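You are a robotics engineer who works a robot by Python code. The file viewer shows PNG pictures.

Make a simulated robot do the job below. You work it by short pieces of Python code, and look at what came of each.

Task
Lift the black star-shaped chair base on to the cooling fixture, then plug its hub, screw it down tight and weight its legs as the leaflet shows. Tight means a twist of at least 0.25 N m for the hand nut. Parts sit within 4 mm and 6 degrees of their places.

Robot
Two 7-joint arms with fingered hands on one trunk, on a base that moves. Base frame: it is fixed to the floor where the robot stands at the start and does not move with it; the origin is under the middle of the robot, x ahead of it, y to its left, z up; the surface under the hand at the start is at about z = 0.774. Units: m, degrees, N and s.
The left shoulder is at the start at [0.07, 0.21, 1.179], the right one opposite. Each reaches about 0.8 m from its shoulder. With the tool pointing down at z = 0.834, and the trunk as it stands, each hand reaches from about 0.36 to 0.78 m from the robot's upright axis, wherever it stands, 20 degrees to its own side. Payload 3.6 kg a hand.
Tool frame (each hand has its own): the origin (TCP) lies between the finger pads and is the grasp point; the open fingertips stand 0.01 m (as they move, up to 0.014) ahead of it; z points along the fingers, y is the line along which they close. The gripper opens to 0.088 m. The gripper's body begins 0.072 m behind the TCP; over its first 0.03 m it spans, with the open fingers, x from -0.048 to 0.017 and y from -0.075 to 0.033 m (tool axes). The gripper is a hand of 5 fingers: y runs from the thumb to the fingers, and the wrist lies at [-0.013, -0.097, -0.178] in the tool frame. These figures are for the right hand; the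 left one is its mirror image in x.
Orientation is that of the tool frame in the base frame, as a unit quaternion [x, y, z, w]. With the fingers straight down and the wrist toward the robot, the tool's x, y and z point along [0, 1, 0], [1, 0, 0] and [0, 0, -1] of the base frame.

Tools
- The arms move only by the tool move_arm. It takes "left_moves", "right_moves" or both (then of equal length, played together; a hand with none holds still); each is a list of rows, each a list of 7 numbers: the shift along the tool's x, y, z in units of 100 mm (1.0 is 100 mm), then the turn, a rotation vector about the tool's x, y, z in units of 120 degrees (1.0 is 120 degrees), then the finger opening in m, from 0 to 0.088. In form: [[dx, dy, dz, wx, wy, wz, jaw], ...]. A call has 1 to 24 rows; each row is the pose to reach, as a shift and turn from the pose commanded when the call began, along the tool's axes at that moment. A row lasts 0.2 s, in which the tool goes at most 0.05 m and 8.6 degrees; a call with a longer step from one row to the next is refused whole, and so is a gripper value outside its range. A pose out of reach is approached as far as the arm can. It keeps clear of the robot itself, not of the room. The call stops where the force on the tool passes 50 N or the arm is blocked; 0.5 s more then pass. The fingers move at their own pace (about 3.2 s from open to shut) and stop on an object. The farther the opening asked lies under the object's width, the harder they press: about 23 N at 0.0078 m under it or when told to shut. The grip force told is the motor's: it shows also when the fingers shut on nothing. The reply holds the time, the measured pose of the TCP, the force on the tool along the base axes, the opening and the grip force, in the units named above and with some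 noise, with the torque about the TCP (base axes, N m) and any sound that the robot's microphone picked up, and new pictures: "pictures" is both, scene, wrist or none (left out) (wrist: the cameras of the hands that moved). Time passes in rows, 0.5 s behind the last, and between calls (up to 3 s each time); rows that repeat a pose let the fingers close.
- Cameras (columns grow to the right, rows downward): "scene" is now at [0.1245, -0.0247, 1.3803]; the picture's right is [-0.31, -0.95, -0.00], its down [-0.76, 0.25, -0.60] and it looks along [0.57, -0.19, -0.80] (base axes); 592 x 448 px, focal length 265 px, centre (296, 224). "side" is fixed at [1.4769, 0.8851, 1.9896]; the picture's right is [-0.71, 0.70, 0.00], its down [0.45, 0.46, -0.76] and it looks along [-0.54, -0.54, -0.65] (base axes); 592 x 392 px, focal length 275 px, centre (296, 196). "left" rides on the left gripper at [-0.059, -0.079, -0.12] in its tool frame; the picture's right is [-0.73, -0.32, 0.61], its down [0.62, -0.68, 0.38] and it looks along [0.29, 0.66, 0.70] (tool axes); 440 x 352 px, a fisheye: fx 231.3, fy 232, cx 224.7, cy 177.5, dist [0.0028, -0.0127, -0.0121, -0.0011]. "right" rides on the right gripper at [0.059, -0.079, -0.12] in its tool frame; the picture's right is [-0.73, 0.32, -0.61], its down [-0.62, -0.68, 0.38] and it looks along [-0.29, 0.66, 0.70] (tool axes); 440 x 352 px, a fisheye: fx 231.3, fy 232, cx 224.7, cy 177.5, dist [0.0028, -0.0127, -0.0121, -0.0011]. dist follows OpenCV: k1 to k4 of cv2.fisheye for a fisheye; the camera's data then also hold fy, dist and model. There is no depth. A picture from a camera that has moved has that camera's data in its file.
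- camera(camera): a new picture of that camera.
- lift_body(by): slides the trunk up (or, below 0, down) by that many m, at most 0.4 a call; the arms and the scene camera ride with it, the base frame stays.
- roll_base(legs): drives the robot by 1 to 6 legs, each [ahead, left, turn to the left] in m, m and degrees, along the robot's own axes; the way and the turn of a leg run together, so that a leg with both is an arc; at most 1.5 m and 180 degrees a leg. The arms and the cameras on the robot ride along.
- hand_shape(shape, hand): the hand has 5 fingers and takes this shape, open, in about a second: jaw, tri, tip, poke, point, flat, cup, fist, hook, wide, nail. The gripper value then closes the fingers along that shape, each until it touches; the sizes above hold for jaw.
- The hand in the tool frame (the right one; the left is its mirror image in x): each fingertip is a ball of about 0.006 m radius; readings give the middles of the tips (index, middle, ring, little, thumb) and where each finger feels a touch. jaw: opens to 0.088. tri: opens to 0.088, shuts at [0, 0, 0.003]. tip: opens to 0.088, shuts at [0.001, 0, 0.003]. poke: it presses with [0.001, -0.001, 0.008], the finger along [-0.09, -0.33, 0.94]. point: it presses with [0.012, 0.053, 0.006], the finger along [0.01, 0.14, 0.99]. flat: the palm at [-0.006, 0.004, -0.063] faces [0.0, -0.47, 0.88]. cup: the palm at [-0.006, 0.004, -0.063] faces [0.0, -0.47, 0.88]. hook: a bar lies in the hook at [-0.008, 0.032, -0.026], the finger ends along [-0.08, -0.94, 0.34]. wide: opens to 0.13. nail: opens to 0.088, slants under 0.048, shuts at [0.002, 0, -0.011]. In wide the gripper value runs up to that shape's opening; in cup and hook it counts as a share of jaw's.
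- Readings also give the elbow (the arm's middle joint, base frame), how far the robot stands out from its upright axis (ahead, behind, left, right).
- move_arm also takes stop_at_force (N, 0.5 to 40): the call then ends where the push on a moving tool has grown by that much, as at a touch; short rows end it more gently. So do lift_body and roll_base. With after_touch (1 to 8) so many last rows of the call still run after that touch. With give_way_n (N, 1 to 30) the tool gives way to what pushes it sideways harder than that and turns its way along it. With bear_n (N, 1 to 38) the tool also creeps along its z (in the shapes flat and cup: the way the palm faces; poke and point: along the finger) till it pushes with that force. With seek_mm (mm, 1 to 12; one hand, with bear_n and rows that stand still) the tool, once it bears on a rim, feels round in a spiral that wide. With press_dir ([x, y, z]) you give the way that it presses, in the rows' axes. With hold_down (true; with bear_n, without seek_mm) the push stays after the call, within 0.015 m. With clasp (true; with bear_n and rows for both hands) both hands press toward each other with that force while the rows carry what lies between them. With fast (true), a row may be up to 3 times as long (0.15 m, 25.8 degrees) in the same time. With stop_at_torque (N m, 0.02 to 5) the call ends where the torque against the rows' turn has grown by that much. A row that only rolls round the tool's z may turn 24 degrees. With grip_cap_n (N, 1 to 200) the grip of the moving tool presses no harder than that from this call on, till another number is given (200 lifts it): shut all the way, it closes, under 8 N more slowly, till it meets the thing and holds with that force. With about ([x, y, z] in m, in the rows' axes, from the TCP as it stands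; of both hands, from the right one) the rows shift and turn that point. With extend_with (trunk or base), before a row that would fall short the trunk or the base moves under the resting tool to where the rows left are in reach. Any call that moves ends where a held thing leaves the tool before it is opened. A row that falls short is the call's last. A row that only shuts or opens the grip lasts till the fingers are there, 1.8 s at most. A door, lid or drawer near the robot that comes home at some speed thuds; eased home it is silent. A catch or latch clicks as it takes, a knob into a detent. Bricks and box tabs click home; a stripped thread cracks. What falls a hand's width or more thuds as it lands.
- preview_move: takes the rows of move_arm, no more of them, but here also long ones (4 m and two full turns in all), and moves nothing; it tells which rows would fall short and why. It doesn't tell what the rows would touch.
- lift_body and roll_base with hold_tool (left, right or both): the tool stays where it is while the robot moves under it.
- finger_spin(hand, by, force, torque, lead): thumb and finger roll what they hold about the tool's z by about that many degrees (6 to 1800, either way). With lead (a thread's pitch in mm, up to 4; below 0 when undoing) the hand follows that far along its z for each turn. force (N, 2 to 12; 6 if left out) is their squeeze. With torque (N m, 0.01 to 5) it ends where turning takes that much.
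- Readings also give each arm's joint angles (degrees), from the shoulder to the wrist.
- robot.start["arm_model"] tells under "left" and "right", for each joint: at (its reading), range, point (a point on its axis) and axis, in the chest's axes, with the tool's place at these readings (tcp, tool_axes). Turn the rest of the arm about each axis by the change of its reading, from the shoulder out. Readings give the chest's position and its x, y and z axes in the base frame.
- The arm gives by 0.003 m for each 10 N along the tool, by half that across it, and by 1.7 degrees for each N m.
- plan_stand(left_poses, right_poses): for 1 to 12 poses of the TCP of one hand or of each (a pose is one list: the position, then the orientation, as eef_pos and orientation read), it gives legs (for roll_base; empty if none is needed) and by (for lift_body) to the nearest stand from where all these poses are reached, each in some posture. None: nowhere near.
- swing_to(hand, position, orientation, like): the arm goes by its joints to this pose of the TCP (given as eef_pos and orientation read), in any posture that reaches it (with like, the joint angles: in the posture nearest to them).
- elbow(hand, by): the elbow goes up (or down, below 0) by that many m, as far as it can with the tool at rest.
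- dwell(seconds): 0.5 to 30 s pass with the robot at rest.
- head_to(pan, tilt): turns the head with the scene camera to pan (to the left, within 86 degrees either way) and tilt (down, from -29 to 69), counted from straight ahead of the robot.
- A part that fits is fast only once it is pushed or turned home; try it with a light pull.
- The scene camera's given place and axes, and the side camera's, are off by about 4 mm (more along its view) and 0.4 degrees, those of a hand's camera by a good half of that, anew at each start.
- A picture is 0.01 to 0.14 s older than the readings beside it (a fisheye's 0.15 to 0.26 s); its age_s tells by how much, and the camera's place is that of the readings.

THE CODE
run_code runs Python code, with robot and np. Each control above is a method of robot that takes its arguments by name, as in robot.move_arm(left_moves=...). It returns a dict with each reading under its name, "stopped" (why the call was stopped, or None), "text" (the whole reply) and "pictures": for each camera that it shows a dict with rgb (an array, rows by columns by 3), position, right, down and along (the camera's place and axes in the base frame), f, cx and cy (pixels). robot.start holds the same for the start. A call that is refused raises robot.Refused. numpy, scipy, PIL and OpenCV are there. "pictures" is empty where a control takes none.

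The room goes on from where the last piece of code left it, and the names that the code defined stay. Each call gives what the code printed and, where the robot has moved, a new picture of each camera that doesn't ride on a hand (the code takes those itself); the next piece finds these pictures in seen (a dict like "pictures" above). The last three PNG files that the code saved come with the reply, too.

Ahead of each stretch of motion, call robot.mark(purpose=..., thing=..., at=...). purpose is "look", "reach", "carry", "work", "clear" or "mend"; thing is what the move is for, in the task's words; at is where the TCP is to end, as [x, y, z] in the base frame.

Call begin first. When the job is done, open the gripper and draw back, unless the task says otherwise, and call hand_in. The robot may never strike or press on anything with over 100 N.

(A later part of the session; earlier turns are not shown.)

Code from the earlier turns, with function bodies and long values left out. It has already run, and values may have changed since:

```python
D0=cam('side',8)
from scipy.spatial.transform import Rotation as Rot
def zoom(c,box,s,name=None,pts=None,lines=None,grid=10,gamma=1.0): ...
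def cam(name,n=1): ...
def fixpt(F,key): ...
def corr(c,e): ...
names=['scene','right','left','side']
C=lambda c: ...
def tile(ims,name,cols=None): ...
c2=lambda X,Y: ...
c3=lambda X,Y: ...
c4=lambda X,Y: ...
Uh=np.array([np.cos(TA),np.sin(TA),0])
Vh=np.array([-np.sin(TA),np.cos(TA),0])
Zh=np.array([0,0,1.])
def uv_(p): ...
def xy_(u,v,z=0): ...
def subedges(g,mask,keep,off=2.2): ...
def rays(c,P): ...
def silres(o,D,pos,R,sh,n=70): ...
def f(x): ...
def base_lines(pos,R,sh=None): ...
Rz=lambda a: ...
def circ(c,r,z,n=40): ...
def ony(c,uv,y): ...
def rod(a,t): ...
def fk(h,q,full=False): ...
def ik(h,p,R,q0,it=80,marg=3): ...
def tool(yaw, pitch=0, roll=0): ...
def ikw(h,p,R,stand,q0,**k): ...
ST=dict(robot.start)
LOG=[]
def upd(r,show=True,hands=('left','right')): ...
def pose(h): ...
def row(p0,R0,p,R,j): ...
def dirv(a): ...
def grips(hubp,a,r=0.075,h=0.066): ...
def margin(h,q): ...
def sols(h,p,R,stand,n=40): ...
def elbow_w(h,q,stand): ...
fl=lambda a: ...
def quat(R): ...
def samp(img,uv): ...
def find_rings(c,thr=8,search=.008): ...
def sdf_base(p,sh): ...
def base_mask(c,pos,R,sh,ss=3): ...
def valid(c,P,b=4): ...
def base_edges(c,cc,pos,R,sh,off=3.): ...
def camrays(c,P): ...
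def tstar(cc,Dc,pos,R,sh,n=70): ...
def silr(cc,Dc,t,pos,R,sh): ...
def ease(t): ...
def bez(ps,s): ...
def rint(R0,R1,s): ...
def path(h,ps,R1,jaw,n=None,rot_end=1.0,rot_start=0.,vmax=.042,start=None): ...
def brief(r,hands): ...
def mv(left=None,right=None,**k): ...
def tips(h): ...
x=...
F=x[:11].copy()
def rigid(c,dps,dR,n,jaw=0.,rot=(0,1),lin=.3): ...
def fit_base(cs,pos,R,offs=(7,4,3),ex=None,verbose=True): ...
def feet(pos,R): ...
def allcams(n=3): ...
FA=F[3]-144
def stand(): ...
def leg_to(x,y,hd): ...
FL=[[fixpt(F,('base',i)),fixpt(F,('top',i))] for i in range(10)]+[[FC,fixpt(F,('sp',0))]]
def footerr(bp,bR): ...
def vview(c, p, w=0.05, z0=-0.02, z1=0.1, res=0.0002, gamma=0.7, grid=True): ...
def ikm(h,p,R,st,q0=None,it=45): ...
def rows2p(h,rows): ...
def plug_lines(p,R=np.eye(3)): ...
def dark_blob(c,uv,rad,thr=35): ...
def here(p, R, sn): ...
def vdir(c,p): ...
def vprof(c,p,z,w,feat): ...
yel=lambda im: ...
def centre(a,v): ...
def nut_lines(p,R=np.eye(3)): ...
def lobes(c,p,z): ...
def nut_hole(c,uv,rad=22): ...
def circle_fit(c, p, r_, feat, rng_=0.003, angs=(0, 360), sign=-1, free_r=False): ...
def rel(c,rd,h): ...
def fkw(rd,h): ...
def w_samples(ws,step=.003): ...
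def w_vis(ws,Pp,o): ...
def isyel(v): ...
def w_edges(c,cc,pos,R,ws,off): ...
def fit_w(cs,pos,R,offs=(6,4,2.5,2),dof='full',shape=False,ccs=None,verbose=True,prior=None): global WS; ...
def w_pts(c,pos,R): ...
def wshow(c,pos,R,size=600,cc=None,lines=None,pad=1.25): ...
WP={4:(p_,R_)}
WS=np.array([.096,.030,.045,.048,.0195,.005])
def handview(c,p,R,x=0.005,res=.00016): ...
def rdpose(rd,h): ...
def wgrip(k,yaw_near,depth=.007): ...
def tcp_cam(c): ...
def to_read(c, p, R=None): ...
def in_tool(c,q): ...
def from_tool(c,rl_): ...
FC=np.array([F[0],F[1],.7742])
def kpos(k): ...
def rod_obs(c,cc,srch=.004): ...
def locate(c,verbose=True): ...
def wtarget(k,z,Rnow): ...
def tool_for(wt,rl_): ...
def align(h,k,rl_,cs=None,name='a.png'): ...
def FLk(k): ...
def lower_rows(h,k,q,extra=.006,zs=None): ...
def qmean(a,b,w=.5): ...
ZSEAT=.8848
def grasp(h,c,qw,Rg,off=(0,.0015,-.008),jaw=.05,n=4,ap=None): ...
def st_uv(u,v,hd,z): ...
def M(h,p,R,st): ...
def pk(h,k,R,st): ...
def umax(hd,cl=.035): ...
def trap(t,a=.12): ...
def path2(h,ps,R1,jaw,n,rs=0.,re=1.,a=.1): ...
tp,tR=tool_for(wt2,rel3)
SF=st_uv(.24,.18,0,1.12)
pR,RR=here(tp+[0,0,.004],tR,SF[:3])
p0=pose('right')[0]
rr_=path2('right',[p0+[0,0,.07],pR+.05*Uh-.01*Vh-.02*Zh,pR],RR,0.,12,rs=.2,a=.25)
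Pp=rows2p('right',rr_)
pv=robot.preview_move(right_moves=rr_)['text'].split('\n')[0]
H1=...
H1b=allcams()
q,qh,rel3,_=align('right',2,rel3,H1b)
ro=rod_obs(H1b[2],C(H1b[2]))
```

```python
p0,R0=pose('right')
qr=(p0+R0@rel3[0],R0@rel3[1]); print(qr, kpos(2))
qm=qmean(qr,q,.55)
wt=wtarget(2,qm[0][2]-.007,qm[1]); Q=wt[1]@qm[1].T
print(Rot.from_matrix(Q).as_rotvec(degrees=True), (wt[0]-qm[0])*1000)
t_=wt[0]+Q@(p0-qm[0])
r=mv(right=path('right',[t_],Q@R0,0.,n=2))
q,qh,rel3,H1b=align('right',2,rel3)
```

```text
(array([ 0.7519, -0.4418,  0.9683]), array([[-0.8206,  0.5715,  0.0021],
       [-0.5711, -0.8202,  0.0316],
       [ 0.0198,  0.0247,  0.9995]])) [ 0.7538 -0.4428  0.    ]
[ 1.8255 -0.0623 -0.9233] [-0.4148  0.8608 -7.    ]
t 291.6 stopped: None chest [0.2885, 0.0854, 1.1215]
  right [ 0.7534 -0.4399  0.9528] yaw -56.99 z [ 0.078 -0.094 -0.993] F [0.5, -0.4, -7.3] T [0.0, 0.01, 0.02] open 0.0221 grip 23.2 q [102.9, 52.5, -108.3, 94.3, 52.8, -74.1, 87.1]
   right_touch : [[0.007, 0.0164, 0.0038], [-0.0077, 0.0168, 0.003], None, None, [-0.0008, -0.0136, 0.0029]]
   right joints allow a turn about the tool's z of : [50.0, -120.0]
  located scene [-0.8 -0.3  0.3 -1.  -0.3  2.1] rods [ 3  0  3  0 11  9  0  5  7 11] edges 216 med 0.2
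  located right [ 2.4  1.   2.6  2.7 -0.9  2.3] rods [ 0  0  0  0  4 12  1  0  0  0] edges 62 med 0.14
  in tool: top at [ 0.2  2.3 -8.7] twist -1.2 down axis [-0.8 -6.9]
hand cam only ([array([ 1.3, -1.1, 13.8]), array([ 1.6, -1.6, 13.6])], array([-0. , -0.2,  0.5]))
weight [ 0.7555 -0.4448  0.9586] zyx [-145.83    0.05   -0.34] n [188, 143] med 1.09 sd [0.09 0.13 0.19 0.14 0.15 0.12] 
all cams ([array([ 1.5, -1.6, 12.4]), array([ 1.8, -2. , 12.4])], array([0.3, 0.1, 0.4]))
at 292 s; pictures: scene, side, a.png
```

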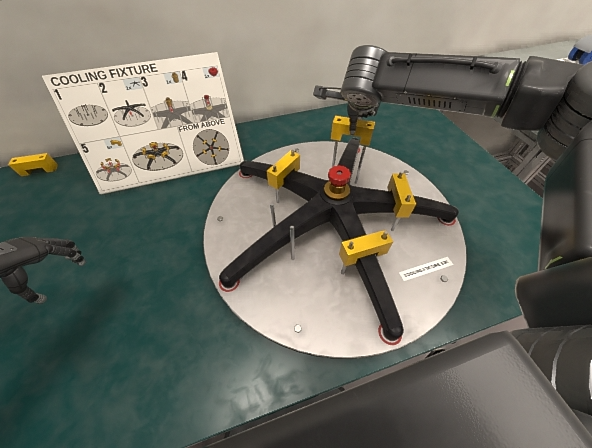

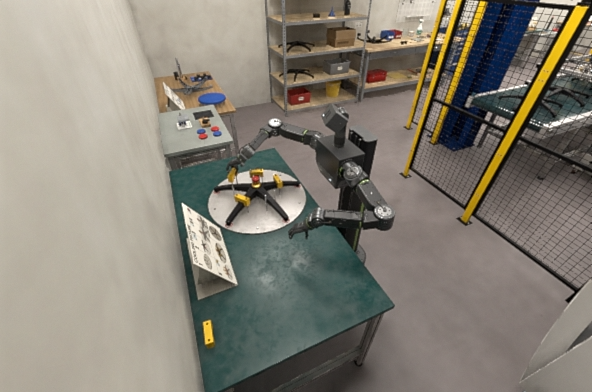

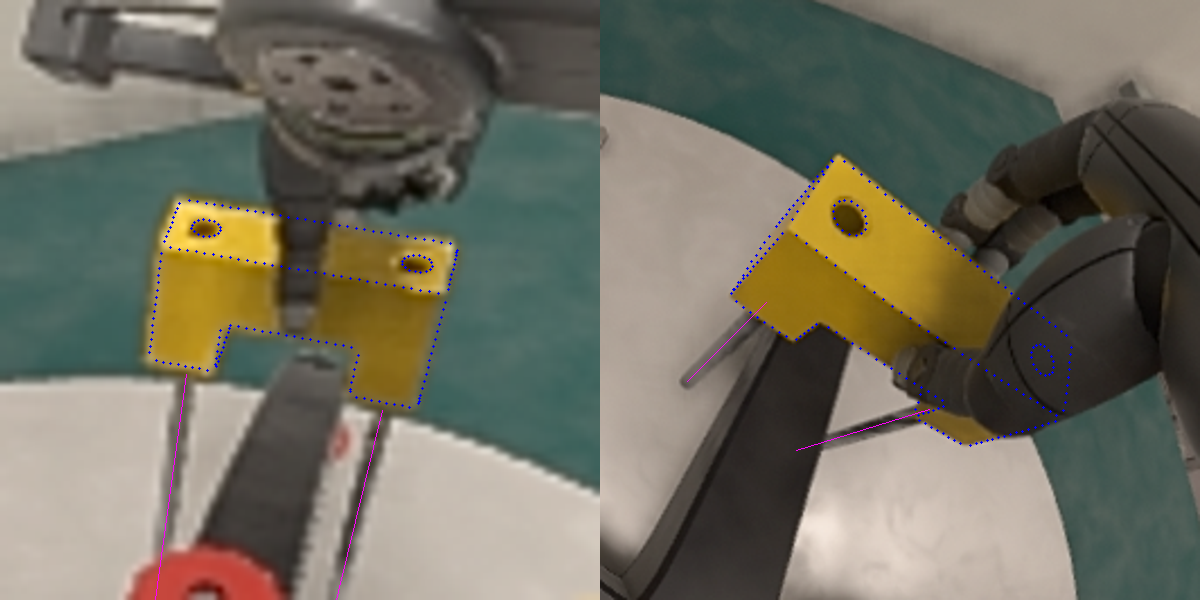

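```python
r=mv(right=lower_rows('right',2,qmean(q,qh,.4)),stop_at_force=6)
cs=allcams()
qq=fit_w([cs[2]],*from_tool(cs[2],rel3),offs=(8,6,4,2.5,2))
tile([wshow(cs[0],*qq,size=600,pad=1.7),wshow(cs[2],*qq,size=600,pad=1.7)],'a.png')
```

```text
t 295.6 stopped: stopped in row 11 (right hand): the force on the tool changed by as much as was asked; the commanded pose now lies on the row's line, as far along as the tool got chest [0.2884, 0.084, 1.1205]
  right [ 0.7512 -0.4397  0.8796] yaw -57.57 z [ 0.075 -0.093 -0.993] F [-2.3, -2.4, -3.7] T [0.02, 0.02, 0.0] open 0.0221 grip 23.4 q [97.4, 50.5, -114.1, 92.9, 47.1, -68.0, 95.5]
   right_touch : [[0.0064, 0.0165, 0.0032], [-0.0073, 0.0166, 0.0033], None, None, [-0.0001, -0.0122, 0.0036]]
   right joints allow a turn about the tool's z of : [60.0, -50.0]
   stopped in row 11 (right hand) : the force on the tool changed by as much as was asked; the commanded pose now lies on the row's line, as far along as the tool got
weight [ 0.7539 -0.4394  0.8893] zyx [-146.27    0.04   -0.35] n [126] med 0.54 sd [0.09 0.16 0.21 0.15 0.16 0.14]
at 296 s; pictures: scene, side, a.png
```

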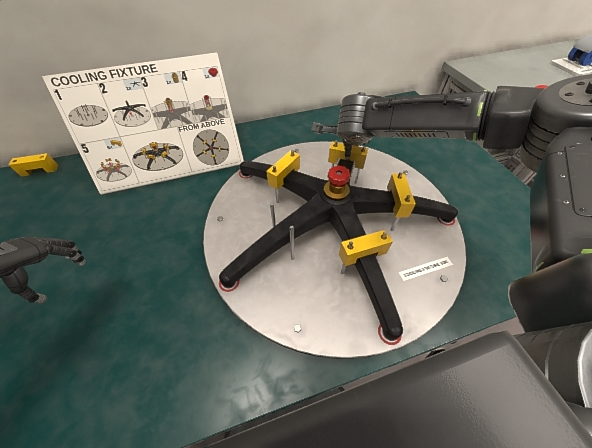

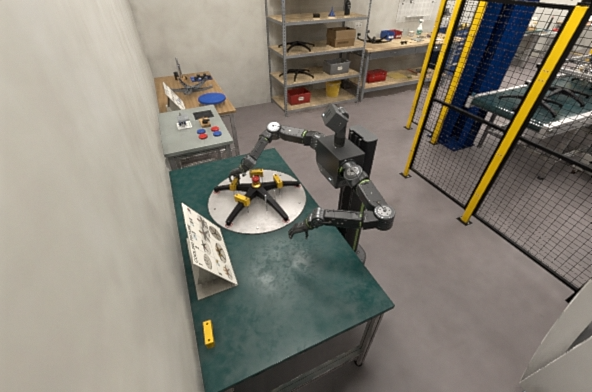

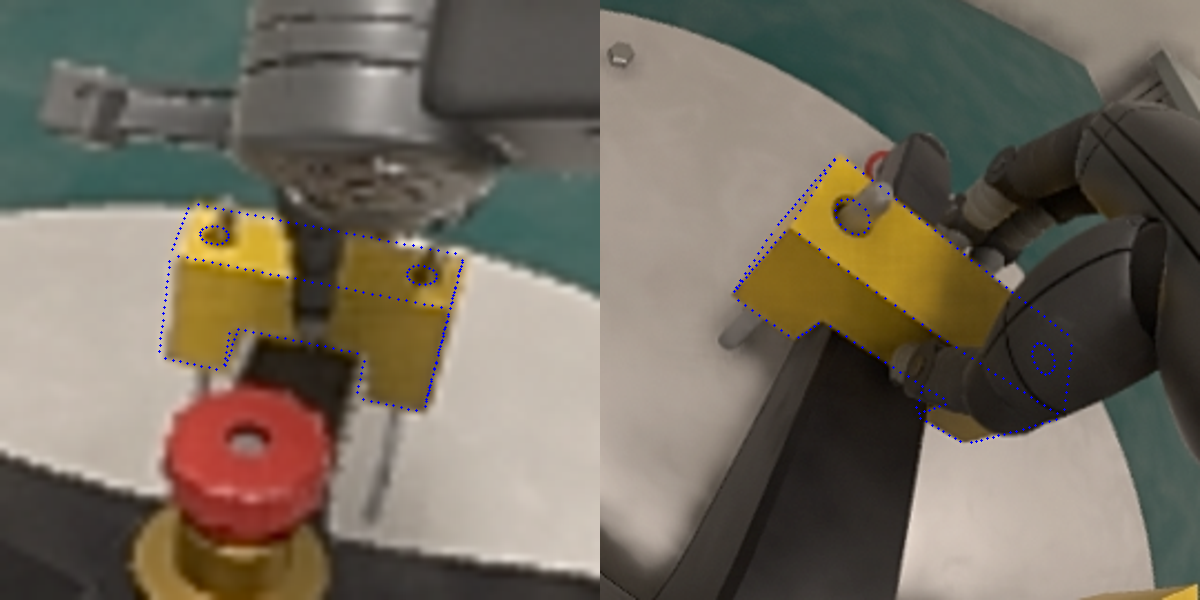

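```python
s0=stand(); S4=(s0[0],s0[1],s0[2],1.12)
def rob(f,l,z): return Rz(s0[2])@np.array([f,l,0])+[s0[0],s0[1],z]
for f_,l_,z_,yw,pt in [(.33,-.33,1.0,0,30),(.36,-.33,1.0,-10,30),(.33,-.36,1.01,-20,30),(.33,-.36,1.01,-20,15),(.33,-.36,1.01,-10,40),(.30,-.40,1.01,-25,30)]:
    qq_,m=ikm('right',rob(f_,l_,z_),tool(s0[2]+yw,pt),S4,q0=ST['right_joint angles']); print(f_,l_,z_,yw,pt,qq_.round(),round(m),elbow_w('right',qq_,S4).round(3))
p0,R0=pose('right')
PK=rob(.33,-.36,1.02); RK=tool(s0[2]-15,32)
rows=[row(p0,R0,p0-.001*Zh,R0,.052)]*4
rr=path('right',[p0+[0,0,.11],p0+[0,0,.15],PK+[.05,-.03,.01],PK],RK,.052,n=15,rot_start=.3)
print(rows2p('right',rr).round(3))
print(robot.preview_move(right_moves=rows+rr)['text'])
E=st_uv(.335,.545,-30,1.02); print(E, WP[5])
for pt in (8,13,18,25):
    Rg=tool(-24.4,pt)
    print(pt,[M('left',WP[5][0]+[0,0,dz],Rg,E) for dz in(-.0085,.04,.1)],[M('left',WP[5][0]+[0,0,-.0085],Rg,E[:3]+(zz,)) for zz in(1.0,1.04,1.08,1.12)])
```

```text
0.33 -0.33 1.0 0 30 [ 96. 131. -99. 160.  37. -38.  53.] -16 [ 0.026 -0.311  1.099]
0.36 -0.33 1.0 -10 30 [ 100.  116. -104.  161.   23.  -59.   72.] -17 [ 0.08  -0.37   1.094]
0.33 -0.36 1.01 -20 30 [100. 123. -99. 164.  26. -66.  73.] -20 [ 0.052 -0.343  1.09 ]
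0.33 -0.36 1.01 -20 15 [ 84. 116. -73. 157.  54. -69.  70.] -13 [ 0.078 -0.369  1.141]
0.33 -0.36 1.01 -10 40 [  93.  135. -106.  161.    5.  -38.   77.] -17 [ 0.012 -0.29   1.103]
0.3 -0.4 1.01 -25 30 [ 97. 137. -96. 163.  29. -57.  67.] -19 [ 0.009 -0.283  1.092]
[[ 0.751 -0.44   0.89 ]
 [ 0.751 -0.44   0.906]
 [ 0.75  -0.439  0.928]
 [ 0.744 -0.438  0.953]
 [ 0.73  -0.436  0.979]
 [ 0.704 -0.43   0.999]
 [ 0.672 -0.424  1.011]
 [ 0.638 -0.416  1.018]
 [ 0.605 -0.408  1.022]
 [ 0.573 -0.401  1.024]
 [ 0.544 -0.393  1.025]
 [ 0.519 -0.385  1.024]
 [ 0.498 -0.379  1.023]
 [ 0.483 -0.372  1.021]
 [ 0.474 -0.368  1.02 ]]
right hand would fall short: row 14, 15, 16, 17, 18, 19 (row 14: joint 3, 6 at its end (1 is at the shoulder); short by 0.013 m and 1.0 degrees; the last pose is in reach with the trunk moved by -0.2 m; with extend_with the robot looks for a place from which the rows are in reach)
right fingertips at the last pose, as now bent (base frame): [[0.493, -0.37, 1.027], [0.485, -0.381, 1.027], [0.435, -0.363, 1.063], [0.428, -0.37, 1.067], [0.464, -0.358, 1.009]]
(np.float64(0.5028752756717823), np.float64(0.39543198798027085), np.float64(-50.24237531913877), 1.02) (array([1.3844, 0.2566, 0.8062]), array([[ 0.4125, -0.9109,  0.    ],
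       [ 0.9109,  0.4125,  0.    ],
       [ 0.    ,  0.    ,  1.    ]]))
8 [2, 6, 4] [5, -1, -78, -38]
13 [15, 19, 18] [17, 13, 5, -71]
18 [23, 26, 27] [25, 21, 15, 3]
25 [30, 34, 35] [32, 28, 22, 13]
at 296 s; pictures: scene, side
```

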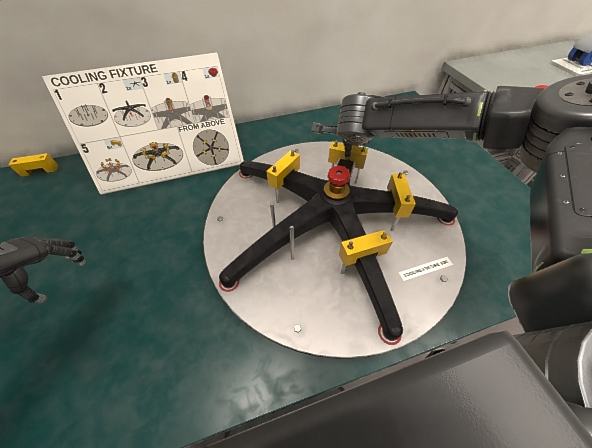

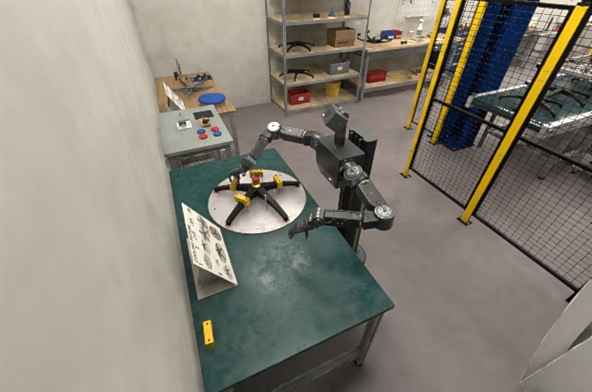

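```python
res=[]
for f_,l_ in [(.40,-.42),(.44,-.42),(.40,-.48),(.45,-.47),(.36,-.5)]:
  for yw in (-15,-30):
    for pt in (25,40):
        qq_,m=ikm('right',rob(f_,l_,1.015),tool(s0[2]+yw,pt),S4,q0=ST['right_joint angles']); print(f_,l_,yw,pt,qq_.round(),round(m),elbow_w('right',qq_,S4).round(3))
print(Rz(-s0[2])@(p0-[s0[0],s0[1],0]))
```

```text
0.4 -0.42 -15 25 [ 88. 114. -85. 142.  42. -51.  62.] 2 [ 0.086 -0.377  1.126]
0.4 -0.42 -15 40 [  93.  119. -100.  146.    8.  -43.   81.] -2 [ 0.066 -0.359  1.109]
0.4 -0.42 -30 25 [ 81. 107. -78. 146.  33. -72.  80.] -2 [ 0.12  -0.4    1.136]
0.4 -0.42 -30 40 [  96.  109. -104.  150.    5.  -71.   88.] -6 [ 0.108 -0.392  1.107]
0.44 -0.42 -15 25 [ 84. 106. -82. 136.  40. -52.  65.] 8 [ 0.125 -0.403  1.131]
0.44 -0.42 -15 40 [ 89. 110. -97. 140.   7. -46.  85.] 4 [ 0.105 -0.391  1.119]
0.44 -0.42 -30 25 [ 86.  98. -83. 139.  33. -74.  79.] 5 [ 0.16  -0.42   1.125]
0.44 -0.42 -30 40 [  93.  100. -101.  144.    6.  -73.   91.] 0 [ 0.149 -0.415  1.114]
0.4 -0.48 -15 25 [ 83. 118. -82. 132.  50. -39.  51.] 12 [ 0.071 -0.363  1.139]
0.4 -0.48 -15 40 [ 89. 123. -96. 136.  12. -29.  78.] 8 [ 0.053 -0.346  1.121]
0.4 -0.48 -30 25 [ 75. 114. -75. 137.  36. -57.  75.] 7 [ 0.092 -0.379  1.154]
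0.4 -0.48 -30 40 [ 89. 116. -97. 142.   6. -56.  87.] 2 [ 0.077 -0.369  1.119]
0.45 -0.47 -15 25 [ 76. 108. -76. 127.  45. -42.  58.] 17 [ 0.118 -0.398  1.143]
0.45 -0.47 -15 40 [ 83. 111. -92. 131.   8. -35.  85.] 13 [ 0.099 -0.386  1.13 ]
0.45 -0.47 -30 25 [ 74. 102. -73. 131.  35. -62.  75.] 13 [ 0.143 -0.412  1.139]
0.45 -0.47 -30 40 [ 85. 104. -93. 136.   7. -61.  90.] 8 [ 0.129 -0.406  1.123]
0.36 -0.5 -15 25 [ 87. 127. -85. 133.  59. -35.  39.] 11 [ 0.038 -0.328  1.131]
0.36 -0.5 -15 40 [ 89. 132. -97. 136.  18. -21.  70.] 8 [ 0.022 -0.306  1.119]
0.36 -0.5 -30 25 [ 81. 123. -81. 139.  39. -50.  68.] 5 [ 0.052 -0.343  1.147]
0.36 -0.5 -30 40 [ 89. 127. -97. 143.   6. -46.  85.] 1 [ 0.036 -0.326  1.12 ]
[ 0.6151 -0.3328  0.8796]
at 296 s; pictures: none, as the robot has not moved
```

```python
PK=rob(.45,-.47,1.01); RK=tool(s0[2]-25,20)
rows=[row(p0,R0,p0-.001*Zh,R0,.052)]*4
rr=path('right',[p0+[0,0,.09],p0+[0,0,.125],PK],RK,.052,n=12,rot_start=.3)
print(rows2p('right',rr).round(3))
tx=robot.preview_move(right_moves=rows+rr)['text']; print(tx)
if 'fall short' not in tx:
    robot.mark(purpose='clear',thing='leg weight',at=fl(PK))
    r=mv(right=rows+rr)
    c=cam('scene',4); cc=locate(c); ims=[]
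    for k in (0,1,2,3):
        qk=fit_w([c],*wtarget(k,ZSEAT,np.eye(3)),offs=(3,2),ccs=[cc],dof='xyzyaw'); print(k,((qk[0]-kpos(k))*1000).round(1)); ims.append(wshow(c,*qk,size=400,cc=cc,pad=1.6))
    tile(ims,'a.png')
```

```text
[[ 0.751 -0.44   0.891]
 [ 0.751 -0.44   0.908]
 [ 0.749 -0.441  0.932]
 [ 0.74  -0.444  0.96 ]
 [ 0.718 -0.452  0.982]
 [ 0.688 -0.462  0.995]
 [ 0.657 -0.474  1.002]
 [ 0.626 -0.485  1.006]
 [ 0.599 -0.494  1.008]
 [ 0.576 -0.502  1.009]
 [ 0.559 -0.508  1.01 ]
 [ 0.549 -0.512  1.01 ]]
every row is in reach
right fingertips at the last pose, as now bent (base frame): [[0.568, -0.519, 1.014], [0.558, -0.528, 1.014], [0.518, -0.508, 1.06], [0.51, -0.514, 1.063], [0.539, -0.499, 1.002]]
t 299.2 stopped: None chest [0.2847, 0.0851, 1.1205]
  right [ 0.5487 -0.5082  1.0096] yaw -45.08 z [ 0.242 -0.245 -0.939] F [-0.7, 0.0, 0.4] T [-0.02, -0.02, 0.0] open 0.0533 grip 0.1 q [119.7, 102.9, -110.9, 128.1, 43.6, -65.2, 57.8]
   right joints allow a turn about the tool's z of : [20.0, -110.0]
Traceback (most recent call last):
  File "code94", line 9, in <module>
    c=cam('scene',4); cc=locate(c); ims=[]
                         ~~~~~~^^^
  File "code66", line 22, in locate
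    c0=C(c); cc=c0; e=np.zeros(6); SG=np.array([.0012]*3+[.003]*3)
  File "code5", line 65, in <lambda>
    C=lambda c:corr(c,E[c['name']])
                      ~^^^^^^^^^^^
TypeError: tuple indices must be integers or slices, not str
at 299 s; pictures: scene, side
```

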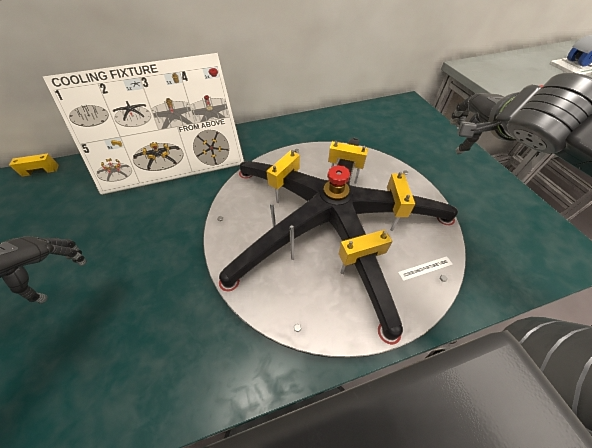

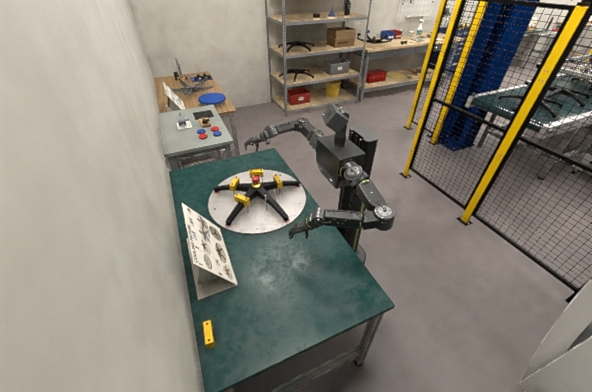

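```python
import linecache,re,gc
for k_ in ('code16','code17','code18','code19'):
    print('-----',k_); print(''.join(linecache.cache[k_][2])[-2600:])
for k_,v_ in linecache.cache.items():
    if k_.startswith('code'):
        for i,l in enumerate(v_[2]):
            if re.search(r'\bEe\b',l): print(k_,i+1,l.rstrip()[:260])
print(names, type(x), np.shape(x))
for n_,v_ in list(globals().items()):
    if isinstance(v_,np.ndarray) and v_.ndim==1 and v_.size>50 and v_.size<200 and abs(v_[0]-F[0])<.01: print(n_,v_.shape,np.abs(v_[:11]-F).max(),v_[11:35])
```

```text
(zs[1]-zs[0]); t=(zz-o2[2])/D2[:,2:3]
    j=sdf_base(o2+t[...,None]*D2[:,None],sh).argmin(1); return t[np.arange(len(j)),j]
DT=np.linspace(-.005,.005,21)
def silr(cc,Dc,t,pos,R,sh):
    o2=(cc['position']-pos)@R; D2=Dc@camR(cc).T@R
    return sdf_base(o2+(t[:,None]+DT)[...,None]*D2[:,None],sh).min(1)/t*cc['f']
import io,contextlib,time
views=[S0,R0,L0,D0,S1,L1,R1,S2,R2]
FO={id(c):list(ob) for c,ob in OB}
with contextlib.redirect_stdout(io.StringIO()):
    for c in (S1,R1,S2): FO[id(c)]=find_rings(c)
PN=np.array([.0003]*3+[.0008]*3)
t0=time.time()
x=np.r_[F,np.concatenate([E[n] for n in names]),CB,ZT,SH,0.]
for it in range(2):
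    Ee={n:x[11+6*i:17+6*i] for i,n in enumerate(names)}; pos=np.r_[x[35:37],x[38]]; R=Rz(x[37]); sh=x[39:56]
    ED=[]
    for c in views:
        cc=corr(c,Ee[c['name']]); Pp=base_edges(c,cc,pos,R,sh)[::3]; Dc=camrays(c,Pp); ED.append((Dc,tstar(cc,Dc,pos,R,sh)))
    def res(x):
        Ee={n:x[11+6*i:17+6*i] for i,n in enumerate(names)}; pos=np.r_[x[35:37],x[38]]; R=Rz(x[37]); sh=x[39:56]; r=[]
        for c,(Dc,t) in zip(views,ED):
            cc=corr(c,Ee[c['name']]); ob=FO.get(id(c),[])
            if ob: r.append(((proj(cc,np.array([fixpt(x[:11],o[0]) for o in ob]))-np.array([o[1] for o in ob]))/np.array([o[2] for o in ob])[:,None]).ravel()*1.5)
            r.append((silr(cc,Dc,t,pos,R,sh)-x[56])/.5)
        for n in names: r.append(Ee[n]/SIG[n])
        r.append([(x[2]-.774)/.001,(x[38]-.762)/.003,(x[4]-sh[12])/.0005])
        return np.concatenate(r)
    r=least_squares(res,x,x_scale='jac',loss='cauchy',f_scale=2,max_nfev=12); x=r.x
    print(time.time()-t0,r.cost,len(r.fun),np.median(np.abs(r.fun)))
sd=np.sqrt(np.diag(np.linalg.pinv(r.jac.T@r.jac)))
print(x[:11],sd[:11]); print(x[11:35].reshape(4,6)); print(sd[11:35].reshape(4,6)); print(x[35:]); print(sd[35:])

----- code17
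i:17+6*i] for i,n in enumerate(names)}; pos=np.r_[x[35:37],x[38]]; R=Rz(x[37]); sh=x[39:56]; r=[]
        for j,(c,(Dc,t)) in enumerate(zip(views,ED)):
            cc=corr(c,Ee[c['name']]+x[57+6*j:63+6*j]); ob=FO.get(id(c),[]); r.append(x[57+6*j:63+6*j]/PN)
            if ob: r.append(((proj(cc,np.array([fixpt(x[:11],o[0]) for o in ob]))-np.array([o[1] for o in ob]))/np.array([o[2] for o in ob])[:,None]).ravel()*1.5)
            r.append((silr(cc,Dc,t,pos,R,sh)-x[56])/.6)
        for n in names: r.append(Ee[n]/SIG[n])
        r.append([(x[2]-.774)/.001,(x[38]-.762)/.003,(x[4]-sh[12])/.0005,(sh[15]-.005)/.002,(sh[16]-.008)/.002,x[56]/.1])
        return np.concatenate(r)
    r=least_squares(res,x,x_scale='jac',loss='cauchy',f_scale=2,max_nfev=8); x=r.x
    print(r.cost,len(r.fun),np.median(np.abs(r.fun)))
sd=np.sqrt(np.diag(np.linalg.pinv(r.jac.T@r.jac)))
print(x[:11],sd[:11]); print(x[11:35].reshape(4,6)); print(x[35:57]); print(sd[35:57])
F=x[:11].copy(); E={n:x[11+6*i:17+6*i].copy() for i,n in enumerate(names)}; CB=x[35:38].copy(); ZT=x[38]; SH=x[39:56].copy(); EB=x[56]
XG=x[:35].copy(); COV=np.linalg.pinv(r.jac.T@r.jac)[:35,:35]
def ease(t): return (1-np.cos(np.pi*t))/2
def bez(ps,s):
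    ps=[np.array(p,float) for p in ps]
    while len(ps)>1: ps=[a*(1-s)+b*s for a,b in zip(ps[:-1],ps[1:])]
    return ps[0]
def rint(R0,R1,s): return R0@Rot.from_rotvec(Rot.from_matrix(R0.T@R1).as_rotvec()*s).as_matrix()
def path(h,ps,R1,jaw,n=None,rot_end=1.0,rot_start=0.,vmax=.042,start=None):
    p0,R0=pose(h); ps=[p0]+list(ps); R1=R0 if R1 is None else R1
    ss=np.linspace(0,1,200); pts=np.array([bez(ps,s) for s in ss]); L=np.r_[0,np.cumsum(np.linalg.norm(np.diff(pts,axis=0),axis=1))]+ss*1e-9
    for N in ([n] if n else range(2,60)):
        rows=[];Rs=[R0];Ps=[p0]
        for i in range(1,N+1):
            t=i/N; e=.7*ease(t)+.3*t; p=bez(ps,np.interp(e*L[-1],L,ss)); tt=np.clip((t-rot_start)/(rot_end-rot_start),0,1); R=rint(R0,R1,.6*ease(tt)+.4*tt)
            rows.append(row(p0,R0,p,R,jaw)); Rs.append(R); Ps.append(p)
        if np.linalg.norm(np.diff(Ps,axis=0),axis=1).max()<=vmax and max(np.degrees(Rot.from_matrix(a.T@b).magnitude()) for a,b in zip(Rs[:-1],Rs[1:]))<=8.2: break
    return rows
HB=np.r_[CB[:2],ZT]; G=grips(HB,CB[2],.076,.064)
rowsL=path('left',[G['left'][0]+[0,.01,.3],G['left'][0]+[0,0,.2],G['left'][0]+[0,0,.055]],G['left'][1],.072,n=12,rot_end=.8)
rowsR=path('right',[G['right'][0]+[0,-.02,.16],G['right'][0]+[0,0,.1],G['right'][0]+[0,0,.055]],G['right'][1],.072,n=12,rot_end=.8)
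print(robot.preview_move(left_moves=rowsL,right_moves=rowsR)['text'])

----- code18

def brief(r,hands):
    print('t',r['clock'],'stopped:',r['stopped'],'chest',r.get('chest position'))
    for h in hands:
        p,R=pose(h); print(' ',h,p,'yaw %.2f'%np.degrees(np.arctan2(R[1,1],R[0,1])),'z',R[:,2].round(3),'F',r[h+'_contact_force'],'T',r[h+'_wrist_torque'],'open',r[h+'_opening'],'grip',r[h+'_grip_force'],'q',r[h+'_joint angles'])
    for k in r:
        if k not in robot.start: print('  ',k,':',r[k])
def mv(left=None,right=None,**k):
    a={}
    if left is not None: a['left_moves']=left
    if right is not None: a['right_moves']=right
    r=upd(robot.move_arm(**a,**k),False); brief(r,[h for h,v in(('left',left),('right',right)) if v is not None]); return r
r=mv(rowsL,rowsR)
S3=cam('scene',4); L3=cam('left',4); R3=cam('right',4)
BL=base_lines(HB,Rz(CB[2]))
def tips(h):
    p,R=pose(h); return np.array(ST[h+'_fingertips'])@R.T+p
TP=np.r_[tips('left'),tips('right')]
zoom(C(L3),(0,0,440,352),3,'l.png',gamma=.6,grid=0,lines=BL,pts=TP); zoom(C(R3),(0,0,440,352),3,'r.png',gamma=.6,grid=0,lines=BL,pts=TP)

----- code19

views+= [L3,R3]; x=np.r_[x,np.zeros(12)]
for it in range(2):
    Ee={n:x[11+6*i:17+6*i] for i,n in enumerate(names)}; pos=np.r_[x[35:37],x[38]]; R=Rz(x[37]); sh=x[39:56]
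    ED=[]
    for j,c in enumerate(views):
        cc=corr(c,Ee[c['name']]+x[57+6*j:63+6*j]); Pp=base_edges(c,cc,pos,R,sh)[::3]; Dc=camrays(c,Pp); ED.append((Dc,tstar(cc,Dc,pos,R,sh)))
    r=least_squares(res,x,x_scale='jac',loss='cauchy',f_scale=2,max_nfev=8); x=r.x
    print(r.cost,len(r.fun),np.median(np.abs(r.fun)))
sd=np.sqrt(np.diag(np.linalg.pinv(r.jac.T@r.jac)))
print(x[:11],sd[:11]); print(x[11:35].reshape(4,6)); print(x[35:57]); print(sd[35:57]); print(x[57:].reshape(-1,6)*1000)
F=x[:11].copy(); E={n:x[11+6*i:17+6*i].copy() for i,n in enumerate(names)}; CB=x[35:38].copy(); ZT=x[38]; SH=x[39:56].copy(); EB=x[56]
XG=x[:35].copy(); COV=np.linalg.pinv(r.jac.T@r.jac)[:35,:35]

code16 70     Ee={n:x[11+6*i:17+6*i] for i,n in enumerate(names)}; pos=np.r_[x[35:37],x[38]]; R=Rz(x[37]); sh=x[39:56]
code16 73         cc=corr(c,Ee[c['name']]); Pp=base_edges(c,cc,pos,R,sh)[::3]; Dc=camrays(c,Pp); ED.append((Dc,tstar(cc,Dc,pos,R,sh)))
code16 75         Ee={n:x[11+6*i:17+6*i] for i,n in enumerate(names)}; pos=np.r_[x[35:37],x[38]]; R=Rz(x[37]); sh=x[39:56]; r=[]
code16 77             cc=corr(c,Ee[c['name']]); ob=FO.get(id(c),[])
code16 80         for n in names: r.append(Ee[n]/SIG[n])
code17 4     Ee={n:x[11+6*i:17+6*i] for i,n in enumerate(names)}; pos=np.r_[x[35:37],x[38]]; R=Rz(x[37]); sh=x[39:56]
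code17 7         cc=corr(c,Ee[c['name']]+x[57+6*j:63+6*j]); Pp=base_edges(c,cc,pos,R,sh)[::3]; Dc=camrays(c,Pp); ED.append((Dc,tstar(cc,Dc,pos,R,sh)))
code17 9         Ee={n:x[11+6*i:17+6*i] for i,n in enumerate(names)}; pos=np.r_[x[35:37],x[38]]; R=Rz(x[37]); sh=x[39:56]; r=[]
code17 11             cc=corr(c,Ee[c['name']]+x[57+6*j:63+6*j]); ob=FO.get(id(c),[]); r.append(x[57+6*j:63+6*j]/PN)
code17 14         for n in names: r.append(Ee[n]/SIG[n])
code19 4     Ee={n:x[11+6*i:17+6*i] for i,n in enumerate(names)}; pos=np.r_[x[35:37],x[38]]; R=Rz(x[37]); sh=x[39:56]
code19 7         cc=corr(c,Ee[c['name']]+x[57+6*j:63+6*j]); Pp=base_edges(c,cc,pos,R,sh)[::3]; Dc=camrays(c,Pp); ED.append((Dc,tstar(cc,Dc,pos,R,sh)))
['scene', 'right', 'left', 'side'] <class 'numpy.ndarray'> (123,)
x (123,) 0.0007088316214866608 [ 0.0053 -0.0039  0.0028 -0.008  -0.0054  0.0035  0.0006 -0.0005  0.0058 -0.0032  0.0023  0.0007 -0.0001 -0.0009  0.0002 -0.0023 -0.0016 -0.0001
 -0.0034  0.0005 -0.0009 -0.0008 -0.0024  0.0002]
at 299 s; pictures: none, as the robot has not moved
```

```python
E={n:x[11+6*i:17+6*i].copy() for i,n in enumerate(names)}; E_KEEP={n:v.copy() for n,v in E.items()}
_=align('right',2,rel3,cs=H1b,name='b.png')
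c=cam('scene',4); cc=locate(c); ims=[]
for k in (0,1,2,3):
    qk=fit_w([c],*wtarget(k,ZSEAT,np.eye(3)),offs=(3,2),ccs=[cc],dof='xyzyaw'); print(k,((qk[0]-kpos(k))*1000).round(1)); ims.append(wshow(c,*qk,size=400,cc=cc,pad=1.6))
tile(ims,'a.png')
cd=cam('side',4); zoom(C(cd),(160,290,260,392),8,'b.png',gamma=.8,grid=0,lines=[[xy_(1.256,v_)+.762*Zh for v_ in (.3,.9)]])
```

```text
Traceback (most recent call last):
  File "code66", line 43, in align
    ccs=[locate(c) for c in use]; j=[c is ch for c in use].index(True)
         ~~~~~~^^^
  File "code66", line 24, in locate
    ro=rod_obs(c,cc,.004 if it==0 else .002); Pp=base_edges(c,cc,FC,Rz(FA),SH,4 if it==0 else 3)[::3]; Dc=camrays(c,Pp); t=tstar(cc,Dc,FC,Rz(FA),SH) if len(Pp) else None
  File "code66", line 14, in rod_obs
    if sdf_base((q-FC)@Rz(FA),SH).min()<.001: continue
       ~~~~~~~~^^^^^^^^^^^^^^^^^^
  File "code16", line 3, in sdf_base
    top=CubicSpline(RK,sh[0:5]); bot=CubicSpline(RK,sh[5:10]); w0,w1,Rl,rb,hb,cr0,cr=sh[10:17]
ValueError: `x` must be 1-dimensional.
at 299 s; pictures: none, as the robot has not moved
```

```python
R_PARK=RK
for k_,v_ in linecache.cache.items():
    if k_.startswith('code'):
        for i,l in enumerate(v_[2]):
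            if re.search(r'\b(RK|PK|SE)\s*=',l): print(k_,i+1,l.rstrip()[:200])
import types,dis
def gl(co):
    s={i.argval for i in dis.get_instructions(co) if i.opname=='LOAD_GLOBAL'}
    for k in co.co_consts:
        if isinstance(k,types.CodeType): s|=gl(k)
    return s
need=set(); todo=['align','grasp','lower_rows','mv','path2','here','leg_to','ikm','pk','elbow_w','wshow','tile','zoom','st_uv','uv_','tool_for','tool','from_tool','allcams','vview']
while todo:
    n_=todo.pop()
    if n_ in need or n_ not in globals(): continue
    need.add(n_); f_=globals()[n_]
    if isinstance(f_,types.FunctionType) and f_.__globals__ is globals(): todo+=list(gl(f_.__code__))
print(sorted((n_,type(globals()[n_]).__name__) for n_ in need))
```

```text
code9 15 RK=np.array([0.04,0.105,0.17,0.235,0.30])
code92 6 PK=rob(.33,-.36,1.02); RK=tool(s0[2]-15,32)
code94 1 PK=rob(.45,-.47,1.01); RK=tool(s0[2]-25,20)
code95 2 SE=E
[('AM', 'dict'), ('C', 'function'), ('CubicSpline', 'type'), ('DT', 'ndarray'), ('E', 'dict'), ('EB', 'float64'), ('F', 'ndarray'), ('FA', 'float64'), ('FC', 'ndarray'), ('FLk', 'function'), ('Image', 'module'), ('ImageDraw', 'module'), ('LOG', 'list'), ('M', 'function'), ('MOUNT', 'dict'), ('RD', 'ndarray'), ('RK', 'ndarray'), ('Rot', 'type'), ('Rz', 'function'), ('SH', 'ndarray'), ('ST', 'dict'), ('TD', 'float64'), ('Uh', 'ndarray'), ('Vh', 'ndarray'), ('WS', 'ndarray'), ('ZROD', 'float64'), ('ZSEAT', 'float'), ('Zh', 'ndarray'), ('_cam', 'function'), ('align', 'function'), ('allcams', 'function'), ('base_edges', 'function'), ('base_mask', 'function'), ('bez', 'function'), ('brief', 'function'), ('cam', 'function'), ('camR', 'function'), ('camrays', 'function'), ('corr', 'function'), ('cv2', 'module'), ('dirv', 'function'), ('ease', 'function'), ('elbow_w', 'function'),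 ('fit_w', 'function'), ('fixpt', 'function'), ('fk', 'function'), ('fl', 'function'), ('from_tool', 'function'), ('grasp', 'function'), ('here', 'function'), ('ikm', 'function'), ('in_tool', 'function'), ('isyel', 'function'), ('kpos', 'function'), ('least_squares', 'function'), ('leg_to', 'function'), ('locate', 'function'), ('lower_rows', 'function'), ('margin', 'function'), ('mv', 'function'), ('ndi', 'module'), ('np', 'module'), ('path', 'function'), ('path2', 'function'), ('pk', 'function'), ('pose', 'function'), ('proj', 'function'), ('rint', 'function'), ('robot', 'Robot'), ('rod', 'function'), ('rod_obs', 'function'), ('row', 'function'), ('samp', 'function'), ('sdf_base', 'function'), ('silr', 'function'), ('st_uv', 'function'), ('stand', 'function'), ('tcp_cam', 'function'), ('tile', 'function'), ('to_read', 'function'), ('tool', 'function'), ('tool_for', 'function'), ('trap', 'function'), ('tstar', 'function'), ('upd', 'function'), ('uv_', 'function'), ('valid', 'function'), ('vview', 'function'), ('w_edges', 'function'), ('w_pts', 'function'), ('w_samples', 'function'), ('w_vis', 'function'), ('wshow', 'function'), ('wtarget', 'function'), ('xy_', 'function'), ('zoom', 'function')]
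at 299 s; pictures: none, as the robot has not moved
```

```python
RK=np.array([0.04,0.105,0.17,0.235,0.30])
_=align('right',2,rel3,cs=H1b,name='b.png')
c=cam('scene',4); cc=locate(c); ims=[]
for k in (0,1,2,3):
    qk=fit_w([c],*wtarget(k,ZSEAT,np.eye(3)),offs=(3,2),ccs=[cc],dof='xyzyaw'); print(k,((qk[0]-kpos(k))*1000).round(1)); ims.append(wshow(c,*qk,size=400,cc=cc,pad=1.6))
tile(ims,'a.png')
cd=cam('side',4); zoom(C(cd),(160,290,260,392),8,'b.png',gamma=.8,grid=0,lines=[[xy_(1.256,v_)+.762*Zh for v_ in (.3,.9)]])
zoom(C(c),(0,120,110,220),8,'c.png',gamma=.8,grid=0,lines=[[xy_(1.256,v_)+.762*Zh for v_ in (.3,.9)]])
```

```text
located scene [-0.8 -0.3  0.3 -1.  -0.3  2.1] rods [ 3  0  3  0 11  9  0  5  7 11] edges 216 med 0.2
  located right [ 2.4  1.   2.6  2.7 -0.9  2.3] rods [ 0  0  0  0  4 12  1  0  0  0] edges 62 med 0.14
  in tool: top at [ 0.1  2.3 -8.7] twist -1.3 down axis [-0.8 -6.9]
hand cam only ([array([ 1.3, -1.1, 13.8]), array([ 1.7, -1.6, 13.5])], array([ 0. , -0.2,  0.5]))
weight [ 0.7555 -0.4448  0.9585] zyx [-145.81    0.04   -0.33] n [188, 143] med 1.1 sd [0.09 0.13 0.19 0.14 0.15 0.11] 
all cams ([array([ 1.5, -1.6, 12.4]), array([ 1.8, -2. , 12.3])], array([0.3, 0.1, 0.4]))
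  located scene [-0.2 -0.3  0.9 -0.8 -0.7  2. ] rods [ 3  0  4  0  5  1  0  4  7 11] edges 207 med 0.23
weight [ 0.5277 -0.264   0.8883] zyx [69.81  0.    0.  ] n [206] med 0.52 sd [0.34 0.64 1.1  0.16] 
0 [ -1.7   2.1 888.3]
weight [ 0.576  -0.4353  0.8863] zyx [-38.3   0.    0. ] n [205] med 0.53 sd [0.54 1.35 1.41 0.15] 
1 [ -1.4   0.7 886.3]
weight [ 0.752  -0.4399  0.8887] zyx [33.54  0.    0.  ] n [219] med 0.59 sd [0.91 1.25 1.2  0.33] 
2 [ -1.7   2.9 888.7]
weight [ 0.8116 -0.2745  0.8898] zyx [-74.04   0.     0.  ] n [208] med 0.52 sd [1.31 0.89 1.4  0.2 ] 
3 [ -3.2   2.7 889.8]
at 299 s; pictures: a.png, b.png, c.png
```

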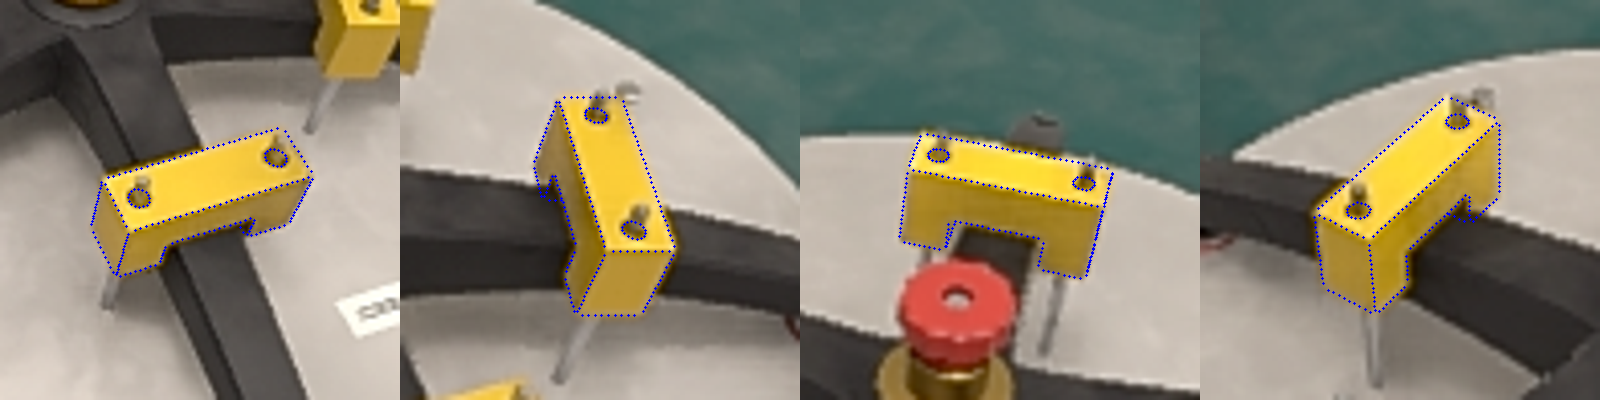

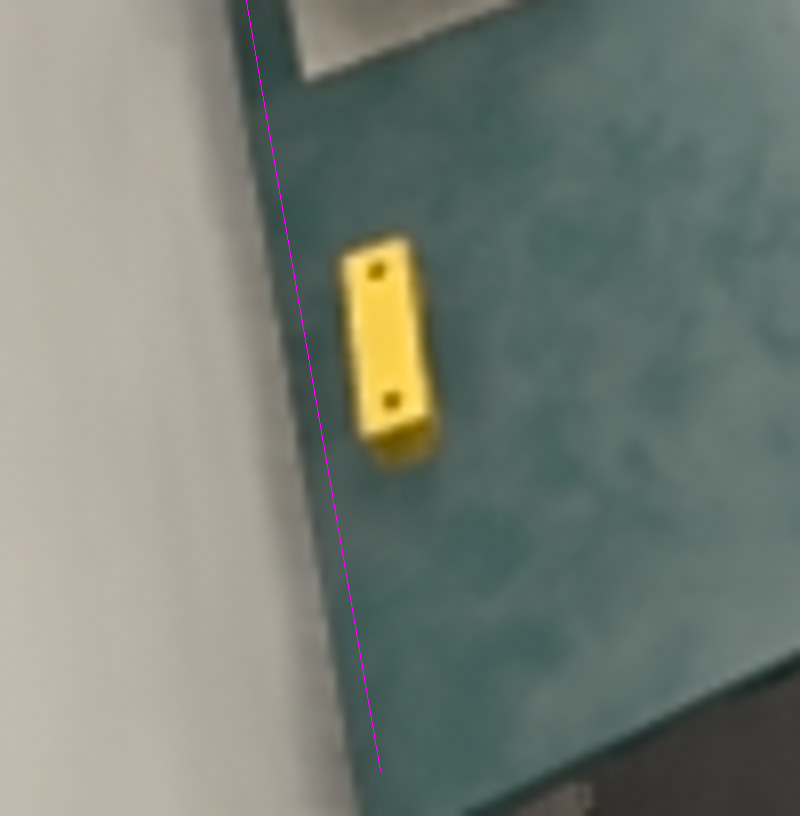

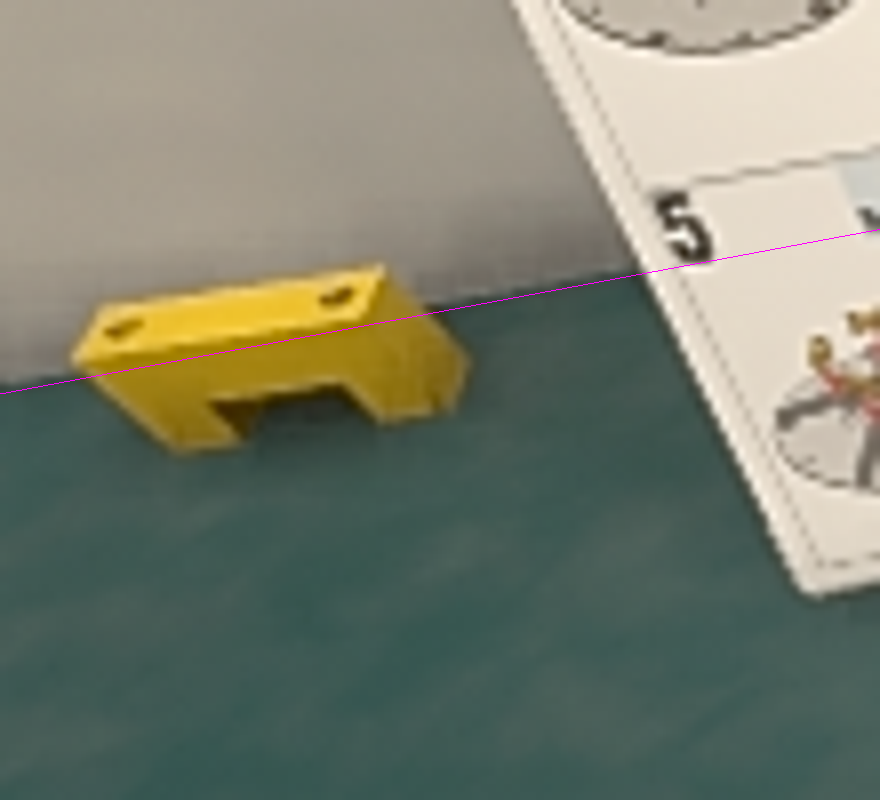

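```python
print(WS)
PT5=14; Rg5=tool(-24.4,PT5); Rp5=tool(-92.2,PT5)
for u_,v_,hd_ in [(.19,.08,-15),(.2,.15,-30),(.25,.15,-30),(.25,.2,-30),(.3,.2,-30),(.3,.25,-30),(.2,.05,-30),(.25,.1,-30),(.25,.2,-45),(.3,.25,-45),(.3,.3,-45),(.3,.35,-55),(.25,.25,-45)]:
    print(u_,v_,hd_,[pk('left',4,Rp5,st_uv(u_,v_,hd_,z_)) for z_ in(1.02,1.05,1.08,1.12)])
print()
for u_,v_,hd_ in [(.335,.545,-30),(.32,.545,-30),(.32,.55,-40),(.32,.58,-45),(.31,.58,-45),(.31,.6,-55)]:
    print(u_,v_,hd_,[M('left',WP[5][0]+[0,0,-.01],Rg5,st_uv(u_,v_,hd_,z_)) for z_ in(1.0,1.02,1.05,1.08,1.12)])
```

```text
[0.096  0.03   0.045  0.048  0.0195 0.005 ]
0.19 0.08 -15 [25, 25, 25, 25]
0.2 0.15 -30 [15, 15, 15, 15]
0.25 0.15 -30 [4, 5, 4, 5]
0.25 0.2 -30 [9, 9, 9, 9]
0.3 0.2 -30 [0, 0, 0, 0]
0.3 0.25 -30 [7, 7, 7, 7]
0.2 0.05 -30 [12, 12, 12, 12]
0.25 0.1 -30 [2, 2, 2, 2]
0.25 0.2 -45 [-1, -1, -1, -1]
0.3 0.25 -45 [-4, -4, -4, -4]
0.3 0.3 -45 [2, 2, 2, 2]
0.3 0.35 -55 [2, 3, 3, 3]
0.25 0.25 -45 [3, 3, 3, 3]

0.335 0.545 -30 [19, 17, 13, 7, -56]
0.32 0.545 -30 [5, 1, -33, -95, -210]
0.32 0.55 -40 [23, 21, 18, 13, 0]
0.32 0.58 -45 [29, 28, 25, 21, 13]
0.31 0.58 -45 [24, 22, 19, 14, 2]
0.31 0.6 -55 [31, 30, 27, 23, 15]
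at 299 s; pictures: none, as the robot has not moved
```

```python
seenst=[]
for l in LOG:
    if 'robot x, y, heading' in l:
        s_=tuple(np.round(l['robot x, y, heading'],2))
        if s_ not in seenst: seenst.append(s_); print(s_,np.round(uv_(np.array([s_[0],s_[1],0])),3),l.get('stands out'))
print(np.min([l['stands out'] for l in LOG if 'stands out' in l],axis=0),robot.start['stands out'])
def circ(s_,r_,z): return [np.array([s_[0]+r_*np.cos(a),s_[1]+r_*np.sin(a),z]) for a in np.linspace(0,2*np.pi,50)]
sE=st_uv(.32,.58,-45,1.12)
zoom(C(cd),(270,80,470,392),4,'b.png',gamma=.6,grid=0,lines=[circ(stand(),.267,.0),circ(sE,.267,0),[xy_(.445,.885)+z*Zh for z in(0,.72)]])
zoom(C(D0),(270,60,470,372),4,'c.png',gamma=.6,grid=0,lines=[circ((0,0),.267,.0),circ((0,0),.267,.25)])
def pq(p,R): return fl(p)+fl(Rot.from_matrix(R).as_quat())
print(robot.plan_stand(left_poses=[pq(WP[5][0]+[0,0,-.01],Rg5),pq(WP[5][0]+[0,0,.06],Rg5)])['text'])
```

```text
(np.float64(0.3), np.float64(0.22), np.float64(-0.2)) [0.205 0.31 ] [0.602, 0.267, 0.395, 0.57]
(np.float64(0.09), np.float64(-0.35), np.float64(-0.3)) [ 0.206 -0.297] [0.684, 0.267, 0.443, 0.378]
(np.float64(0.25), np.float64(-0.35), np.float64(-0.5)) [ 0.356 -0.242] [0.762, 0.267, 0.56, 0.433]
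(np.float64(0.02), np.float64(-0.22), np.float64(-9.9)) [ 0.095 -0.199] [0.711, 0.267, 0.584, 0.324]
(np.float64(0.02), np.float64(-0.22), np.float64(-10.0)) [ 0.095 -0.199] [0.71, 0.267, 0.585, 0.312]
(np.float64(0.4), np.float64(-0.02), np.float64(-0.1)) [0.382 0.12 ] [0.693, 0.267, 0.581, 0.551]
(np.float64(0.29), np.float64(0.08), np.float64(-20.0)) [0.244 0.175] [0.661, 0.267, 0.581, 0.51]
[0.5   0.267 0.332 0.274] [0.603, 0.267, 0.396, 0.57]
legs: None
by: None
at 299 s; pictures: scene, side, b.png, c.png
```

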